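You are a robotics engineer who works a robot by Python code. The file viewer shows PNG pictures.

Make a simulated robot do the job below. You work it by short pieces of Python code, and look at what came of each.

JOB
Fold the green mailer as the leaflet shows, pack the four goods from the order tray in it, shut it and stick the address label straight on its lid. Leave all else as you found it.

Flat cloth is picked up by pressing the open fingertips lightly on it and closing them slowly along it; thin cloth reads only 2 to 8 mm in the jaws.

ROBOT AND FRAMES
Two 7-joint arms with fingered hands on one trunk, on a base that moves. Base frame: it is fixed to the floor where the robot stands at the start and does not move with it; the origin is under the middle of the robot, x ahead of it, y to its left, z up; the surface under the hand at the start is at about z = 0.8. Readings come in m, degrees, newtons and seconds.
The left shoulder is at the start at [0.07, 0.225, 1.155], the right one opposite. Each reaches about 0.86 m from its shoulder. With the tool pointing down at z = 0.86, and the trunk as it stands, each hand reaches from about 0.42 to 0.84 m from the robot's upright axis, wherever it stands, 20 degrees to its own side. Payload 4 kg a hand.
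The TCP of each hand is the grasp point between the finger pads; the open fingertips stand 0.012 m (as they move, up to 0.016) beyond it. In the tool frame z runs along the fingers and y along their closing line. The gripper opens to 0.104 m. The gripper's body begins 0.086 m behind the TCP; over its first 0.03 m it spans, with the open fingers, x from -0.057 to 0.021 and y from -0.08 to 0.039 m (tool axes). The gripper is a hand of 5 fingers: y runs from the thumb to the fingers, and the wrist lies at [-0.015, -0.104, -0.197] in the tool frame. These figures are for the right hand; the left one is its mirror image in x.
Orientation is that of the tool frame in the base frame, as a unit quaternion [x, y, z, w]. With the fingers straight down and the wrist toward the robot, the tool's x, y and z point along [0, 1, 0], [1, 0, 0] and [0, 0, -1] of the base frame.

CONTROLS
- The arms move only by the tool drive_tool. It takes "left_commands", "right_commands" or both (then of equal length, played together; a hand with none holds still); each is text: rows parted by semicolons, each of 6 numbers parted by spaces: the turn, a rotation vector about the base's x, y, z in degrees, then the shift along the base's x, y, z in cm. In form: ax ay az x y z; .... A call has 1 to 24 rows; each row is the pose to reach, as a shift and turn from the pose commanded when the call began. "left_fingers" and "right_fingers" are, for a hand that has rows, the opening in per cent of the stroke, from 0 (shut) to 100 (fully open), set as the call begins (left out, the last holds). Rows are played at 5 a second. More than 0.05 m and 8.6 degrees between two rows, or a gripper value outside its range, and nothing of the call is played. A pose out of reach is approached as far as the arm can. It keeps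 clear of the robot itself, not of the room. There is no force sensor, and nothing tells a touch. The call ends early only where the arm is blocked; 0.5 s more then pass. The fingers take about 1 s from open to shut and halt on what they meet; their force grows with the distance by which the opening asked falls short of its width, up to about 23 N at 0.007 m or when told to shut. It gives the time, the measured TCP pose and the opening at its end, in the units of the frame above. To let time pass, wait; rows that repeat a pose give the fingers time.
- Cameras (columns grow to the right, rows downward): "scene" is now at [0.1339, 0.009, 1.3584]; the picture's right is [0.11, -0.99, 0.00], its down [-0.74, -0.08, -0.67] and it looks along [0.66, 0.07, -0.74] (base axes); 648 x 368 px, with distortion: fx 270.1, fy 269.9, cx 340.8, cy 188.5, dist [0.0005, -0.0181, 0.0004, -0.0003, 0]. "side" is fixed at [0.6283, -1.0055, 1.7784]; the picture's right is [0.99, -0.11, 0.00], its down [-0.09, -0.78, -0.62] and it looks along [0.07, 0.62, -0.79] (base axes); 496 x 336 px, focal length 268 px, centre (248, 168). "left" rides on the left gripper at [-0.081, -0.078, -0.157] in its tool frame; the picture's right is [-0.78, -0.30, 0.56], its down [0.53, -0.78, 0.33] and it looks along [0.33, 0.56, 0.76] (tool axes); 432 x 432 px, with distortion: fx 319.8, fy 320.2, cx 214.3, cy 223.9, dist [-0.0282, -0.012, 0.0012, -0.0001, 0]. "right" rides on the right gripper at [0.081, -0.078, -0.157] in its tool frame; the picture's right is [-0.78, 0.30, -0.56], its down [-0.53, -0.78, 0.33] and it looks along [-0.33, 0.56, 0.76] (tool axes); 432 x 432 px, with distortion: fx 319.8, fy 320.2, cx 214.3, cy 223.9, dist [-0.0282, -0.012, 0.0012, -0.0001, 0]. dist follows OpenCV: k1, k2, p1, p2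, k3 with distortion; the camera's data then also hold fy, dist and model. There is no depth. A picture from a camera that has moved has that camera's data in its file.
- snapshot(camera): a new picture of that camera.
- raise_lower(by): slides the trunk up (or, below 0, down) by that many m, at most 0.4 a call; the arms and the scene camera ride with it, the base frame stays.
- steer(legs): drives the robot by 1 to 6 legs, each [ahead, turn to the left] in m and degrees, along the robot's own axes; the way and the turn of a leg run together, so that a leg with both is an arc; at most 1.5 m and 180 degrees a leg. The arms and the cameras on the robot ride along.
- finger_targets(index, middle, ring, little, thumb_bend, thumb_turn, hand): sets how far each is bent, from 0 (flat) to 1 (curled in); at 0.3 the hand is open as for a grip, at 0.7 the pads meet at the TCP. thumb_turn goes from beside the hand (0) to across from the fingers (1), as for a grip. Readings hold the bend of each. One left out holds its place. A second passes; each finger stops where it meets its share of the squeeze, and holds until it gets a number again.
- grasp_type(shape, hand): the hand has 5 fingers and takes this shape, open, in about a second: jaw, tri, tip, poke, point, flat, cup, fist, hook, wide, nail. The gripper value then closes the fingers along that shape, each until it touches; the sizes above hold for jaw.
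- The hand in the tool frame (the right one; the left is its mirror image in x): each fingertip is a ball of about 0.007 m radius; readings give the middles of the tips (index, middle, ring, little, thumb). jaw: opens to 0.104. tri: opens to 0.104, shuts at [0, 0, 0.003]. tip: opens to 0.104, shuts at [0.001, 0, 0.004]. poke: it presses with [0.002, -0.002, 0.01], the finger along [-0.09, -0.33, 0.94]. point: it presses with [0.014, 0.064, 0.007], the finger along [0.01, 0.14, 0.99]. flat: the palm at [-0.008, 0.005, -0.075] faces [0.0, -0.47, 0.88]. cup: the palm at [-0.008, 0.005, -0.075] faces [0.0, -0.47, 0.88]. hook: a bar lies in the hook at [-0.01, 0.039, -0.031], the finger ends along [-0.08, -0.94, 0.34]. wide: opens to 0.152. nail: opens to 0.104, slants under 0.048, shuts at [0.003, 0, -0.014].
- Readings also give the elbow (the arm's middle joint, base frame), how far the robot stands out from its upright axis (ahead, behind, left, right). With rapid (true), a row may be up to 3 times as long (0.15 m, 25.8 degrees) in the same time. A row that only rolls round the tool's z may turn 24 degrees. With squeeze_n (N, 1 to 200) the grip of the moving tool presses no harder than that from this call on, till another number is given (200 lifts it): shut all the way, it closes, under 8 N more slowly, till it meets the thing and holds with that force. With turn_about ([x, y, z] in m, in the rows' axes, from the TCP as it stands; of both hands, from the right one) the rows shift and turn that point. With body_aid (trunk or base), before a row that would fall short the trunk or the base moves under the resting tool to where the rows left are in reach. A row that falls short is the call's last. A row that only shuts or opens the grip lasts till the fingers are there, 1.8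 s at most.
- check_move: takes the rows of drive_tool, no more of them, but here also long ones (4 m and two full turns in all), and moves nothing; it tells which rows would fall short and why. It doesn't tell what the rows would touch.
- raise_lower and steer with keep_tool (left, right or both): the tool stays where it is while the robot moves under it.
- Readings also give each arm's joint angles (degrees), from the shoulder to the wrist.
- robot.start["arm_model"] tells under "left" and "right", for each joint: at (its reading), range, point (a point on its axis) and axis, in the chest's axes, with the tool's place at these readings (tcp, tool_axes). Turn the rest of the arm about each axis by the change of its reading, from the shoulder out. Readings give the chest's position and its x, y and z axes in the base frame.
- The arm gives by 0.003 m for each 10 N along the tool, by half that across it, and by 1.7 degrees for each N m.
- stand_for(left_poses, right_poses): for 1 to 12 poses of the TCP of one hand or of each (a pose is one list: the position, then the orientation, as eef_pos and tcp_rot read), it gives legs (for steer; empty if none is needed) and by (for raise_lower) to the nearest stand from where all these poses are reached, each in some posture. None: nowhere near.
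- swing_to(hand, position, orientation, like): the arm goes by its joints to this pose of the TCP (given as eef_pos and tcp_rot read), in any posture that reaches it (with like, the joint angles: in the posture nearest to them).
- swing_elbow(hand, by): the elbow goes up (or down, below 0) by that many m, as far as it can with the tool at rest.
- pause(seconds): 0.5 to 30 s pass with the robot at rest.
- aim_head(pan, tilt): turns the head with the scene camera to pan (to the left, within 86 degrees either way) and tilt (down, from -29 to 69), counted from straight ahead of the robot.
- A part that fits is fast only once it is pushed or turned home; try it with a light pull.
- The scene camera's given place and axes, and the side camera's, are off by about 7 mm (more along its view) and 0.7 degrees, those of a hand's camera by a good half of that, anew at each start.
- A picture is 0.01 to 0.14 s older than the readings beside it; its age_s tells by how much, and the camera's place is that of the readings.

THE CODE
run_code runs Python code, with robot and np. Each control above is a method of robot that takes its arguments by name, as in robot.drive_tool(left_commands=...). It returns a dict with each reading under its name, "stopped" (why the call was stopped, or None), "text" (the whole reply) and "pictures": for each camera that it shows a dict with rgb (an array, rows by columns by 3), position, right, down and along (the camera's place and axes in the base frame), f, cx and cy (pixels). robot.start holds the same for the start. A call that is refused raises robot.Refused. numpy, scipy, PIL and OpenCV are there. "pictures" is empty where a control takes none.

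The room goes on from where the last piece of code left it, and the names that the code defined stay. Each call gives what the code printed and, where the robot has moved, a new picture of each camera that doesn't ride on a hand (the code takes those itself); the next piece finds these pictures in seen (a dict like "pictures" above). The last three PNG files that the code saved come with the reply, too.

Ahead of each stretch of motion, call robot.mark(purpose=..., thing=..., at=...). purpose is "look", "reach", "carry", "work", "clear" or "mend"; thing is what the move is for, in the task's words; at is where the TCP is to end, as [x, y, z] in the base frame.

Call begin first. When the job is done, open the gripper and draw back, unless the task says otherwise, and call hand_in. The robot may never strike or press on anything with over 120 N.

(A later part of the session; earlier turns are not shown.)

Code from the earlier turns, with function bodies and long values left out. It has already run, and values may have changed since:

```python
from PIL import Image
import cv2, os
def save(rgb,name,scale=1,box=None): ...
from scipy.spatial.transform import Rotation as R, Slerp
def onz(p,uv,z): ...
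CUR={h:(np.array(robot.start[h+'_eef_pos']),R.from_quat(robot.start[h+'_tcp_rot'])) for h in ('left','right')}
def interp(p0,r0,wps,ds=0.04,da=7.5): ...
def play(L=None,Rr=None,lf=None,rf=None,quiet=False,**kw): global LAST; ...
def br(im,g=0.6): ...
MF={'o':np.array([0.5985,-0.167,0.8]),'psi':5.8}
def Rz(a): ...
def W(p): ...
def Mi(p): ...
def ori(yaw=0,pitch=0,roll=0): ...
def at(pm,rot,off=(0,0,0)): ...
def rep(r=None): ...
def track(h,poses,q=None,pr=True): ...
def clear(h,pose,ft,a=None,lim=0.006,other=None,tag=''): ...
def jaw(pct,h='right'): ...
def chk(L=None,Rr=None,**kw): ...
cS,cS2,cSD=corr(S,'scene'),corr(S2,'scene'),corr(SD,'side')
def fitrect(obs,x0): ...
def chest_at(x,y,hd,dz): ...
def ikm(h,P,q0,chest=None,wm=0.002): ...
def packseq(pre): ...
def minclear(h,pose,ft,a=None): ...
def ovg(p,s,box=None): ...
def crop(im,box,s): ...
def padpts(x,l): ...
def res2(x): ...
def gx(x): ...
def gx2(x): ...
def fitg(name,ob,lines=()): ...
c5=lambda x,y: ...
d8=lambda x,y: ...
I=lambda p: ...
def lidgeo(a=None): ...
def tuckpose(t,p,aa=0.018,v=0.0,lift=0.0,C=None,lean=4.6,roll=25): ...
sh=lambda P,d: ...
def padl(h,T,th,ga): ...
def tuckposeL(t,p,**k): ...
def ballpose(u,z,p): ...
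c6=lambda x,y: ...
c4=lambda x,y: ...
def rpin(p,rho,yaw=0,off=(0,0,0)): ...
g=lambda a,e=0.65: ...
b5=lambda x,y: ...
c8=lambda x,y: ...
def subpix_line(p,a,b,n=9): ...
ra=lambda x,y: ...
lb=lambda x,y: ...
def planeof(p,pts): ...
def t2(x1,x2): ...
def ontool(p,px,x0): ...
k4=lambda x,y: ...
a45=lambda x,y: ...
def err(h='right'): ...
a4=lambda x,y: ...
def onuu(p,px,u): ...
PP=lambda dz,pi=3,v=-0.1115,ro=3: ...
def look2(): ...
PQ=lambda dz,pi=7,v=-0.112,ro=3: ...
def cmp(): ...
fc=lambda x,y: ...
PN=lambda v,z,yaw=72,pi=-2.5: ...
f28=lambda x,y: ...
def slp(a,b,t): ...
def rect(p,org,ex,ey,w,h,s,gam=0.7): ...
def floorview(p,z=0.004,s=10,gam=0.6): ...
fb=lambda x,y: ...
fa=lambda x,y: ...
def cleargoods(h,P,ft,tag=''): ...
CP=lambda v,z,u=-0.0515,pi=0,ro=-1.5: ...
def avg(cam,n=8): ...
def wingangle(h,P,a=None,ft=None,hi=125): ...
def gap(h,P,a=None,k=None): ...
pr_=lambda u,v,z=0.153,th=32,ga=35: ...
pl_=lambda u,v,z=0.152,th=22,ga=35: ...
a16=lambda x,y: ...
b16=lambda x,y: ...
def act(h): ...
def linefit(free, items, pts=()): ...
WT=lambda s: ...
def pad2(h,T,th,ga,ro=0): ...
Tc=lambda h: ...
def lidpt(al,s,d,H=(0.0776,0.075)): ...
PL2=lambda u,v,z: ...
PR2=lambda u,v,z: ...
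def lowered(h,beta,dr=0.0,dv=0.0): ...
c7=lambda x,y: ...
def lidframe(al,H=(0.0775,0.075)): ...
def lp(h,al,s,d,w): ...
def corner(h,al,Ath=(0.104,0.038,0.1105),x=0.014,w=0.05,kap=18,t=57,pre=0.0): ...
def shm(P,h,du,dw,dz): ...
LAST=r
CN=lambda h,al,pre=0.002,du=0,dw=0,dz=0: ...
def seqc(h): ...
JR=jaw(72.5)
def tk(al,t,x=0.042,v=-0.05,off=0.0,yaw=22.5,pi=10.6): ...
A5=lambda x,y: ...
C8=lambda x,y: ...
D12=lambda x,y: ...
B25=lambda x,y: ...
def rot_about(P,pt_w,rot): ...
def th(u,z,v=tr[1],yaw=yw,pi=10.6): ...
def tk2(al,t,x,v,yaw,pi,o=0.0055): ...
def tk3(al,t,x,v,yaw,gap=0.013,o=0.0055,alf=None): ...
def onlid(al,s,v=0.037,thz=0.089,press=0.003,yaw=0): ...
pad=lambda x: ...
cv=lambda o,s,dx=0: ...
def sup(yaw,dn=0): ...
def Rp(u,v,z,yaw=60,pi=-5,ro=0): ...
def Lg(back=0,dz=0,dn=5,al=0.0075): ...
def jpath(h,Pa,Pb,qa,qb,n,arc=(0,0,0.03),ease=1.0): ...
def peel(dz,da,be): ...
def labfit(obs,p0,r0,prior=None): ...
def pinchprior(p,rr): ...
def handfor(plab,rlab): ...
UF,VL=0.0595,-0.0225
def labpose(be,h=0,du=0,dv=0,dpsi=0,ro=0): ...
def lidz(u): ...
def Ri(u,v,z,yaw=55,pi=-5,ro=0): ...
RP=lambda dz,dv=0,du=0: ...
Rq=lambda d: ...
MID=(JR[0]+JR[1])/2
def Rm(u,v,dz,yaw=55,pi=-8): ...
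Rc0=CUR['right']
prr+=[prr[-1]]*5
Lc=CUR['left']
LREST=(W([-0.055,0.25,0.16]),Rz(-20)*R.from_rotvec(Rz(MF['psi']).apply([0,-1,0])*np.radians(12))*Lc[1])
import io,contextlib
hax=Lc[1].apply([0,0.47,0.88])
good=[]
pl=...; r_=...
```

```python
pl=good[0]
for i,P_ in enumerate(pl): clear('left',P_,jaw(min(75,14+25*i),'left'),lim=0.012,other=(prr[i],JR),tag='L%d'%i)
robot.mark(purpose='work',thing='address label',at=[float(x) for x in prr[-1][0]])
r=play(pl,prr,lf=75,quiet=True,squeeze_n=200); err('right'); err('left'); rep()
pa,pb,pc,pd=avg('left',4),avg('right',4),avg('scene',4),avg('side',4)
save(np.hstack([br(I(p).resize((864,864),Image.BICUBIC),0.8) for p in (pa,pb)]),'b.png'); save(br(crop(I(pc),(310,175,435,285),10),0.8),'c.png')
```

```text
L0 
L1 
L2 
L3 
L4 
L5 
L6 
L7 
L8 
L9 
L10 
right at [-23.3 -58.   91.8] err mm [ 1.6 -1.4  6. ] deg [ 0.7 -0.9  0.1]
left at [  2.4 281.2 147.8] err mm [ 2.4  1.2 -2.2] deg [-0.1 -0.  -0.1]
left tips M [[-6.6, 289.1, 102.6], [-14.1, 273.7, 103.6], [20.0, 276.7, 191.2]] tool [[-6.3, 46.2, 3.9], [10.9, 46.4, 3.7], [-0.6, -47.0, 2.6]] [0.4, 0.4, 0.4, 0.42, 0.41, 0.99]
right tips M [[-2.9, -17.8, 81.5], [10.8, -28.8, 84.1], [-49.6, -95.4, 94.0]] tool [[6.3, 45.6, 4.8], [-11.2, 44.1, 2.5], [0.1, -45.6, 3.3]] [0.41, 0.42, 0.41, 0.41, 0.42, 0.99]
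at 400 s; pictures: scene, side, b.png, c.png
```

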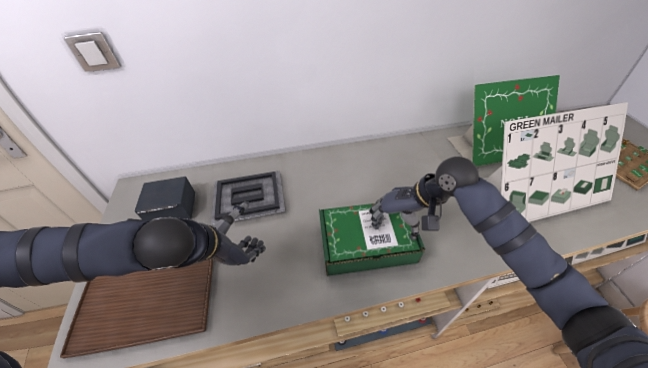

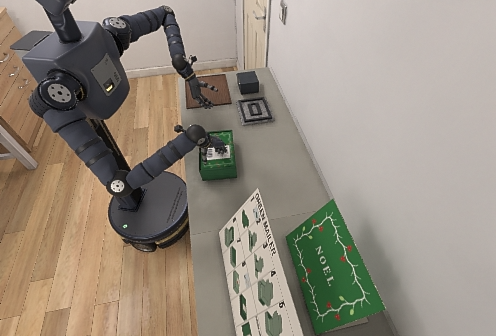

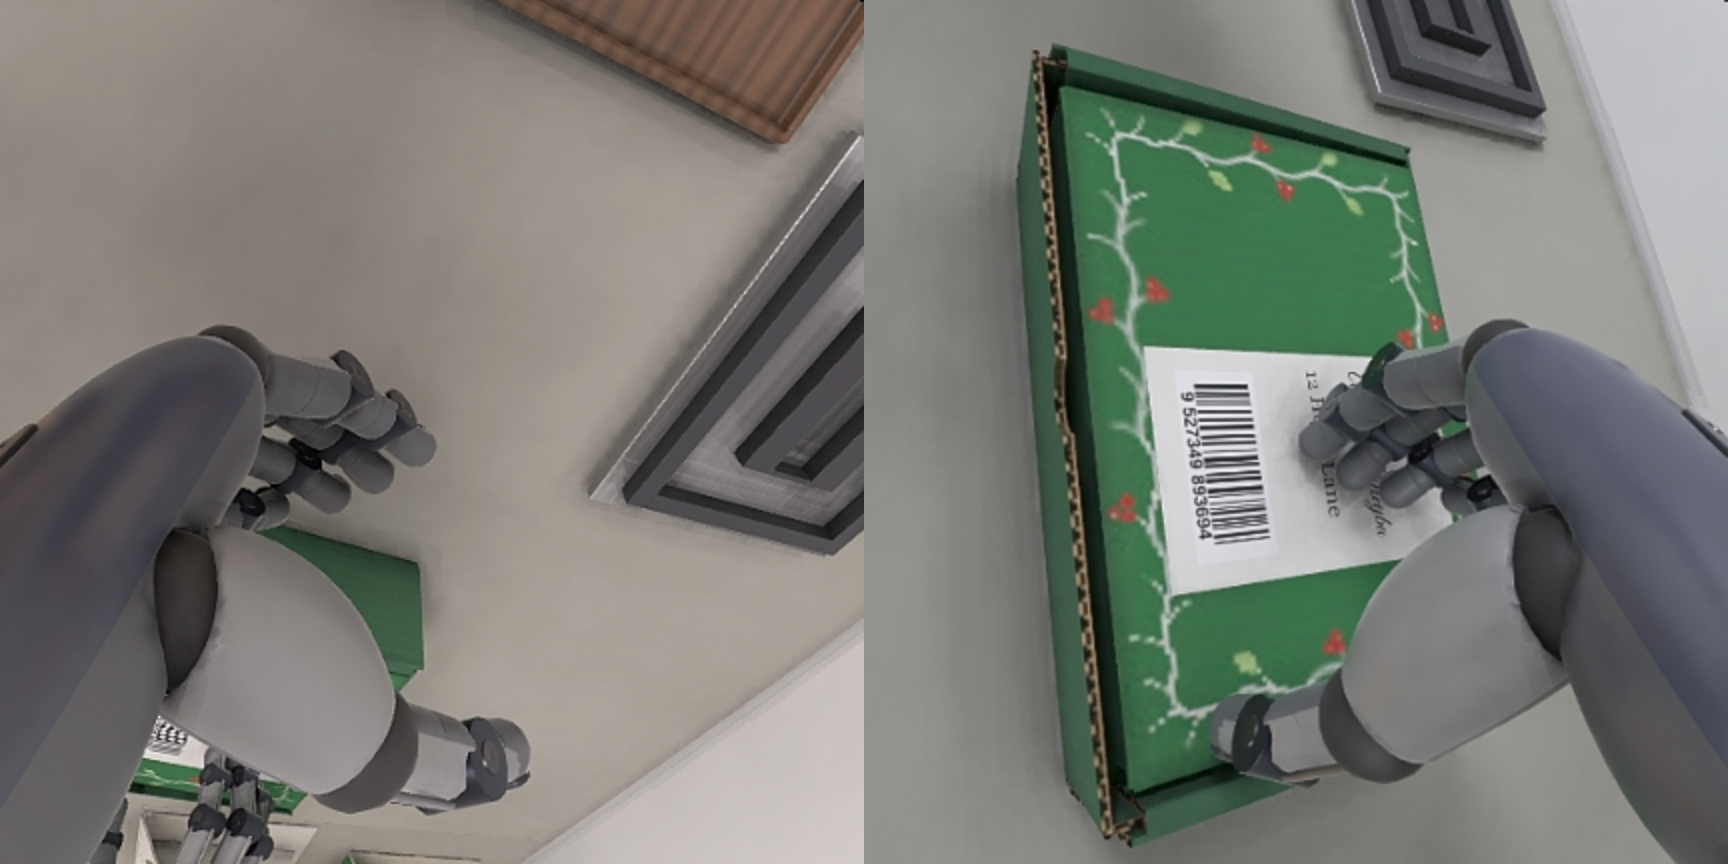

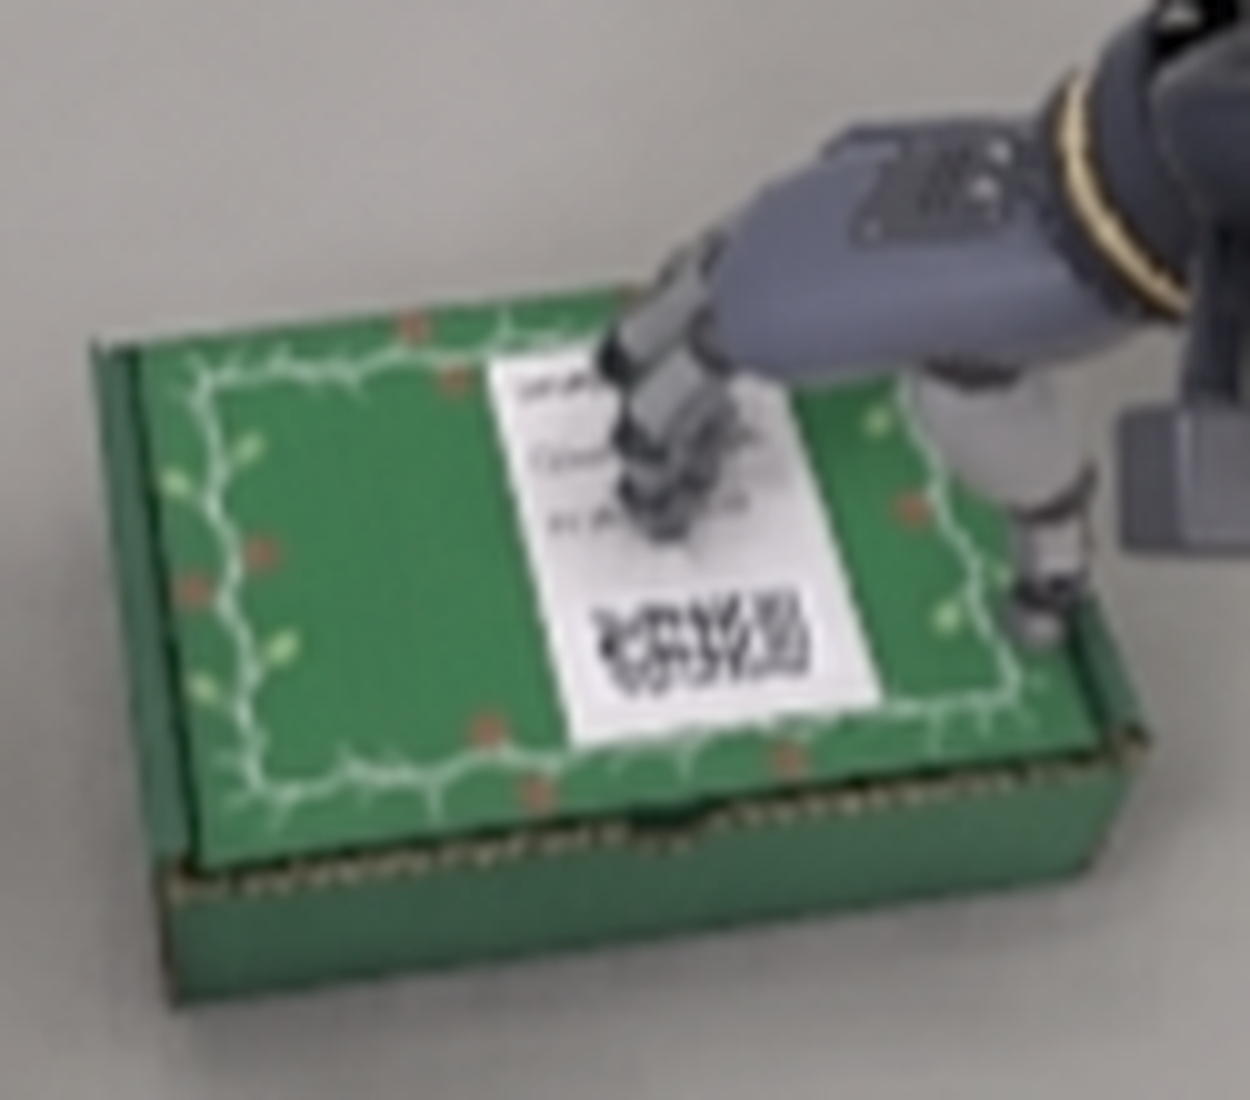

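```python
def lidview(p,s=5):
    ex=Rz(MF['psi']).apply([0,-1,0]); ey=Rz(MF['psi']).apply([-1,0,-0.021]); ey/=np.linalg.norm(ey)
    return rect(p,W([0.09,0.13,0.0755]),ex,ey,260,180,s,0.8)
v0=lidview(pb,3)
prr=[Rm(0.002,VL,-0.0025),Rm(-0.005,VL,-0.002),Rm(-0.012,VL,-0.002)]
robot.mark(purpose='work',thing='address label',at=[float(x) for x in prr[-1][0]])
r=play(None,prr,quiet=True); err('right'); rep()
pb2,pc2=avg('right',4),avg('scene',4)
save(np.hstack([v0,lidview(pb2,3)]),'a.png'); save(np.hstack([lidview(pc,3),lidview(pc2,3)]),'b.png')
```

```text
right at [-35.9 -58.8  92.8] err mm [ 3.  -2.2  3.3] deg [ 0.6 -0.9 -0.1]
left tips M [[-5.9, 289.8, 103.0], [-13.4, 274.4, 104.0], [20.7, 277.4, 191.6]] tool [[-6.3, 46.2, 3.9], [10.9, 46.4, 3.7], [-0.6, -47.0, 2.6]] [0.4, 0.4, 0.4, 0.42, 0.41, 0.99]
right tips M [[-15.3, -18.7, 82.5], [2.7, -24.7, 82.5], [-62.3, -96.1, 95.1]] tool [[6.3, 45.6, 4.8], [-11.9, 51.0, 4.2], [0.1, -45.6, 3.3]] [0.41, 0.36, 0.41, 0.41, 0.42, 0.99]
at 401 s; pictures: scene, side, a.png, b.png
```

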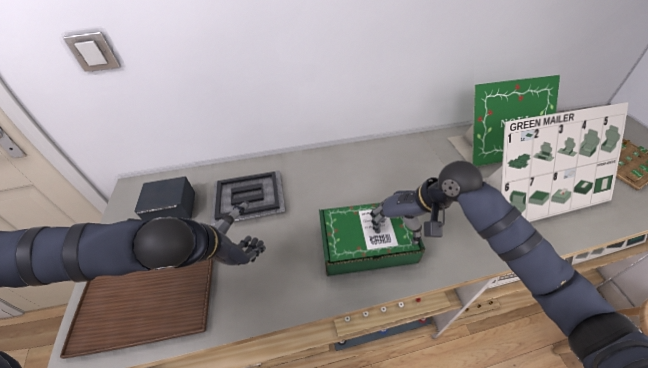

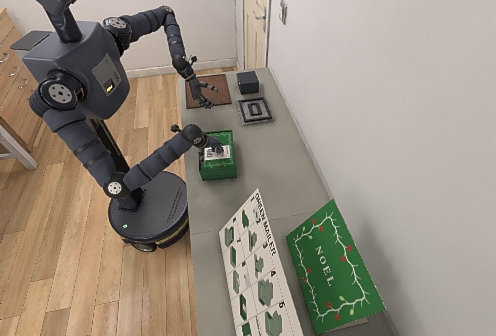

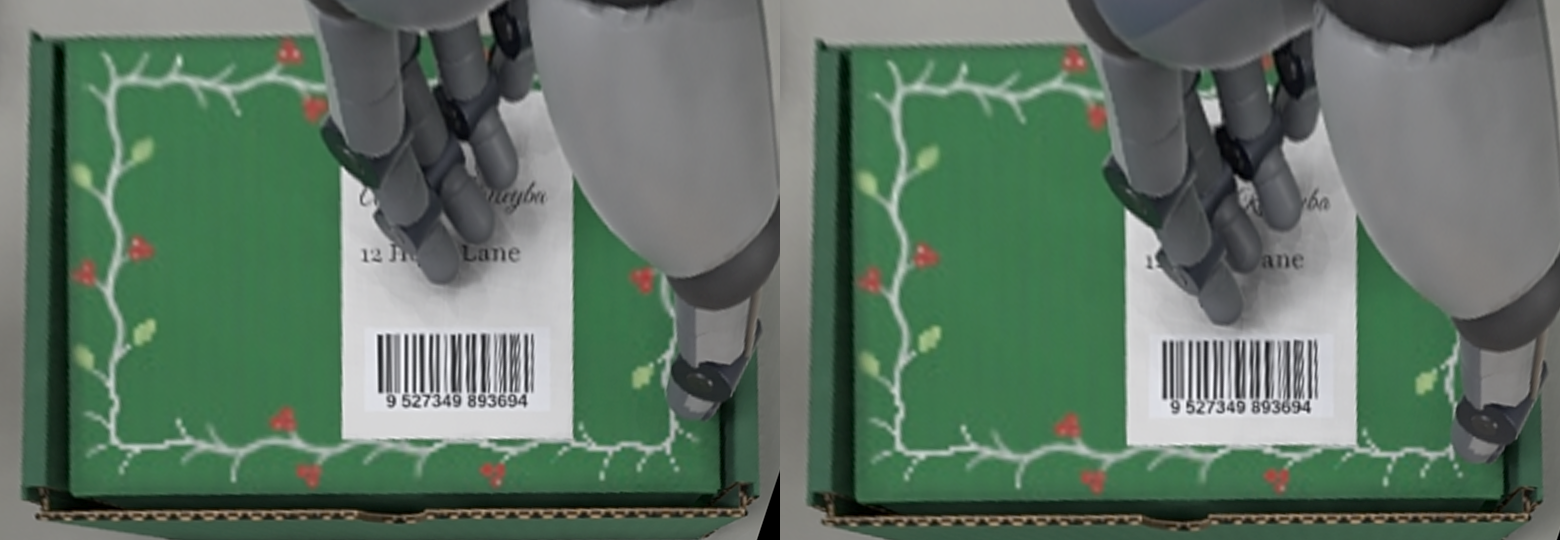

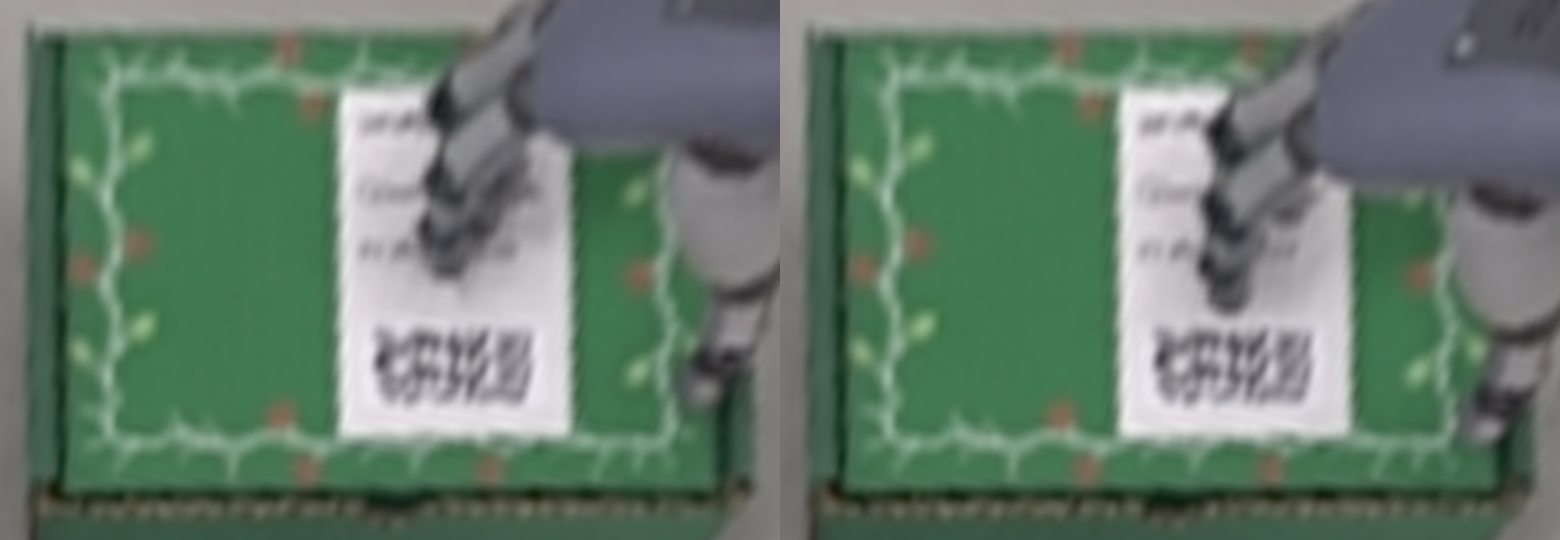

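```python
wp=[(-0.030,VL),(-0.043,-0.018),(-0.043,-0.004),(-0.028,0.001),(-0.003,0.001),(0.022,0.001),(0.042,-0.002),(0.046,-0.016),(0.046,-0.034),(0.040,-0.046),(0.018,-0.047),(-0.005,-0.047),(-0.028,-0.047),(-0.043,-0.046)]
prr=[Rm(u,v,-0.002) for u,v in wp]+[Rm(-0.044,-0.046,0.012)]
clear('right',prr[-2],JR,lim=0.005); r_=chk(None,prr)
if 'every row' in r_['text']:
    robot.mark(purpose='work',thing='address label',at=[float(x) for x in prr[-2][0]])
    r=play(None,prr,quiet=True); err('right')
    Rc0=CUR['right']; RE=Rm(-0.02,-0.17,0.10,50,0)
    pr2=interp(*Rc0,[(Rc0[0]+[0,-0.008,0.03],Rc0[1]),(*RE,5)])
    for P_ in pr2: clear('right',P_,jaw(100),lim=0.012)
    r_=chk(None,pr2)
    if 'every row' in r_['text'] and not r['stopped']:
        robot.mark(purpose='clear',thing='mailer',at=[float(x) for x in RE[0]])
        r=play(None,pr2,rf=100,quiet=True); err('right')
pa,pb,pc,pd=avg('left',4),avg('right',4),avg('scene',6),avg('side',6)
save(np.hstack([lidview(pb,3),lidview(pc,3)]),'a.png'); save(np.hstack([br(I(p).resize((864,864),Image.BICUBIC),0.8) for p in (pa,pb)]),'b.png')
```

```text
lid/idxT -1; lid/midT -2; lid/ringT 1
every row is in reach
right at [-69.9 -81.2 101.6] err mm [ 1.1 -1.  -1.3] deg [ 0.4 -0.2  0.1]
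 
 
 
 
 
 
every row is in reach
right at [ -48.9 -204.4  183.1] err mm [ 1.5 -2.  -2.2] deg [-0.   0.  -0.2]
at 406 s; pictures: scene, side, a.png, b.png
```

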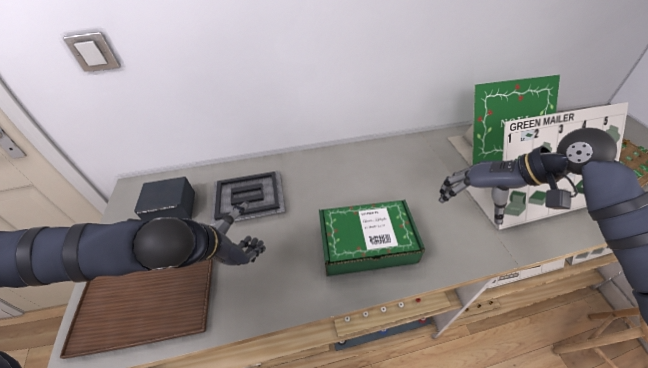

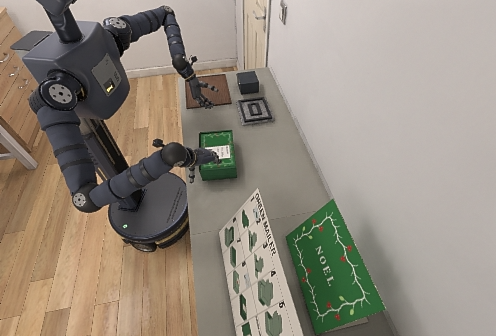

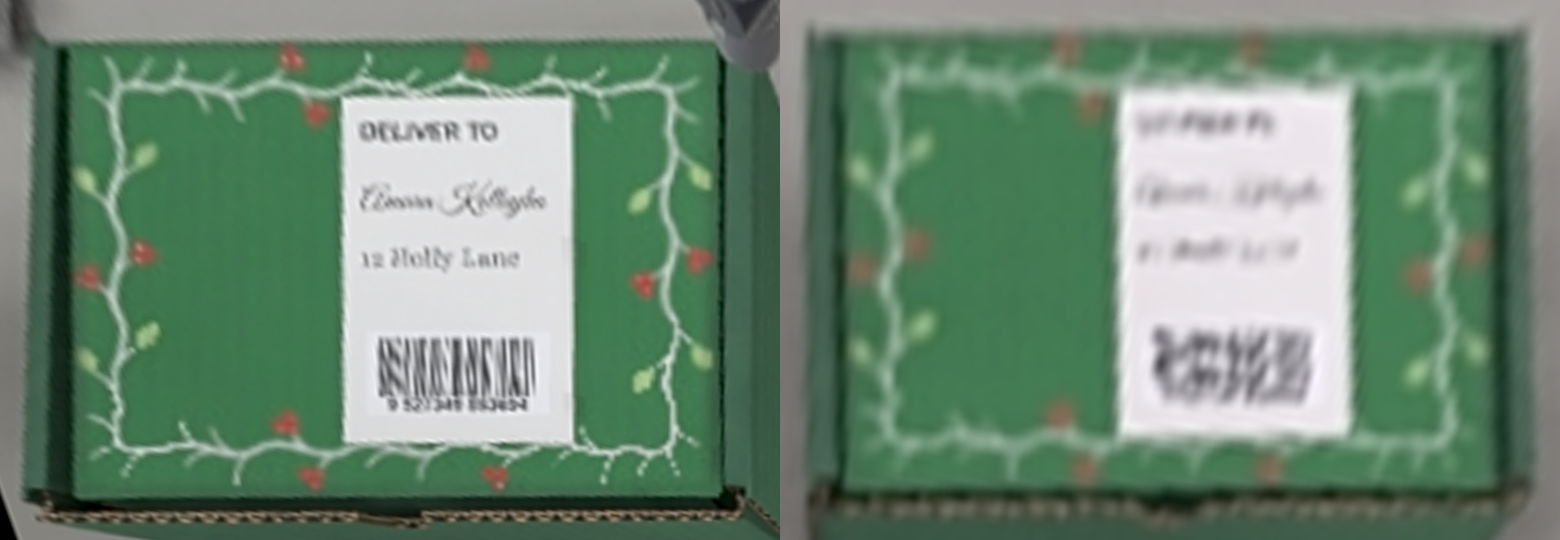

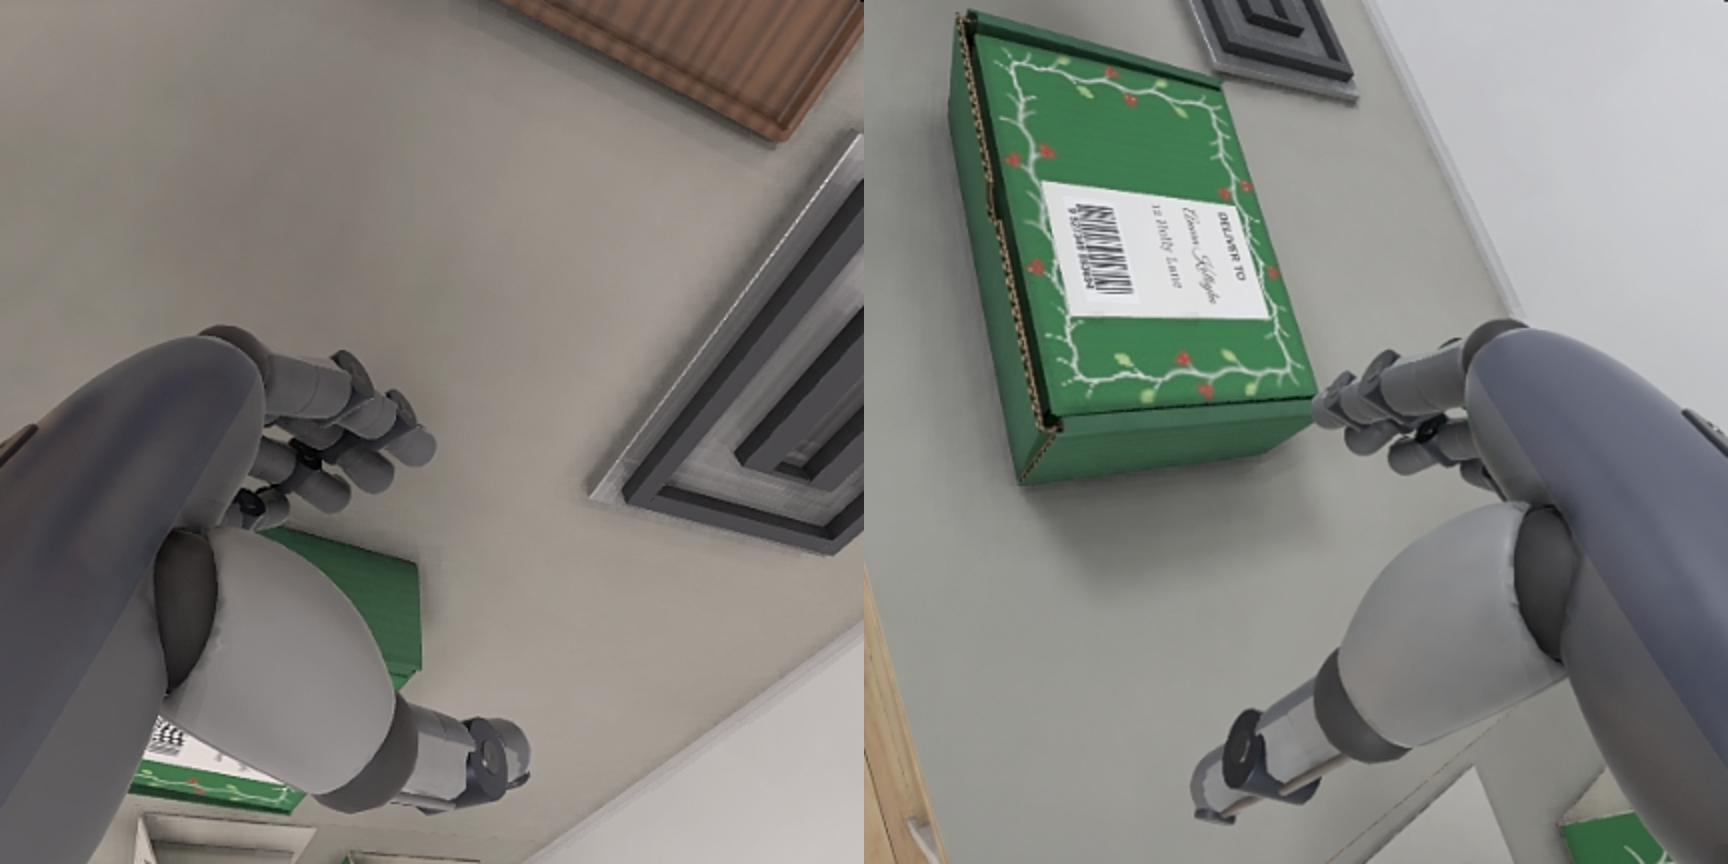

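```python
s0=cSD['rgb']; s1=pd['rgb']
d=np.abs(cv2.GaussianBlur(s0.astype(float),(0,0),0.8)-cv2.GaussianBlur(s1.astype(float),(0,0),0.8)).max(2)
up=lambda x:cv2.resize(np.ascontiguousarray(x[40:336,150:420]),None,fx=2.2,fy=2.2,interpolation=cv2.INTER_CUBIC)
save(np.hstack([up(s0),up(s1),up(np.repeat(np.clip(d*4,0,255).astype(np.uint8)[...,None],3,2))]),'a.png')
save(br(crop(I(pb),(30,0,250,255),5),0.55),'b.png')
fN=cv((432,0),2)
for k,px in [('front wall top, right',(1040,428)),('front wall top, left',(958,14))]:
    print(k,np.round(Mi(onz(pb,np.array([(px[0]-864)/2,px[1]/2]),0.8745)),4))
print(LAST['left_width'],LAST['right_width'])
```

```text
front wall top, right [-0.0823 -0.1169  0.0745]
front wall top, left [-0.0829  0.1132  0.0745]
0.0775 0.1018
at 406 s; pictures: a.png, b.png
```

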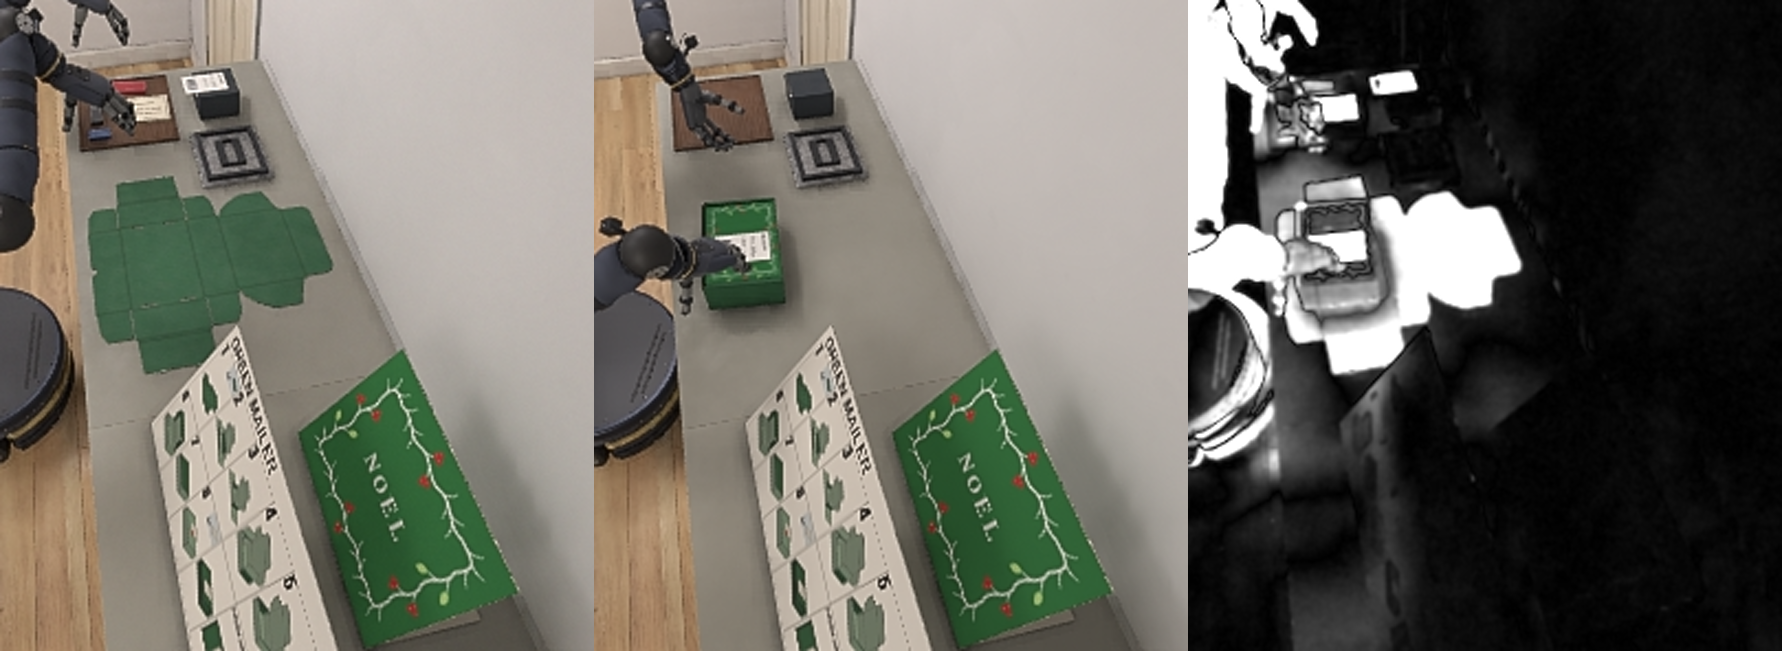

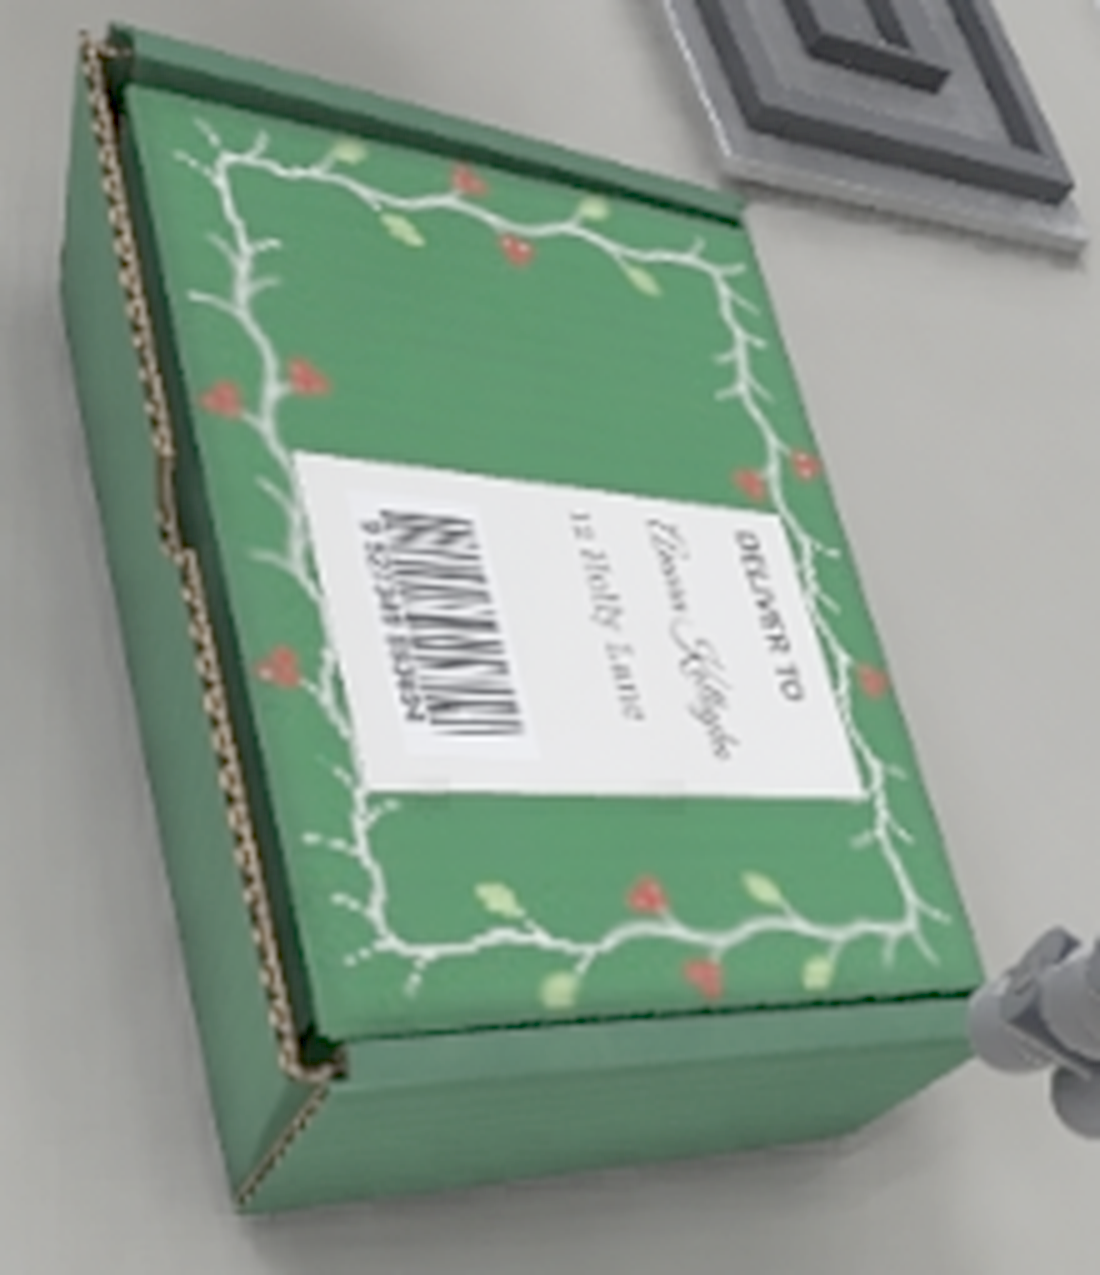

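Request:
hand_in()

```text
Handed in.
```

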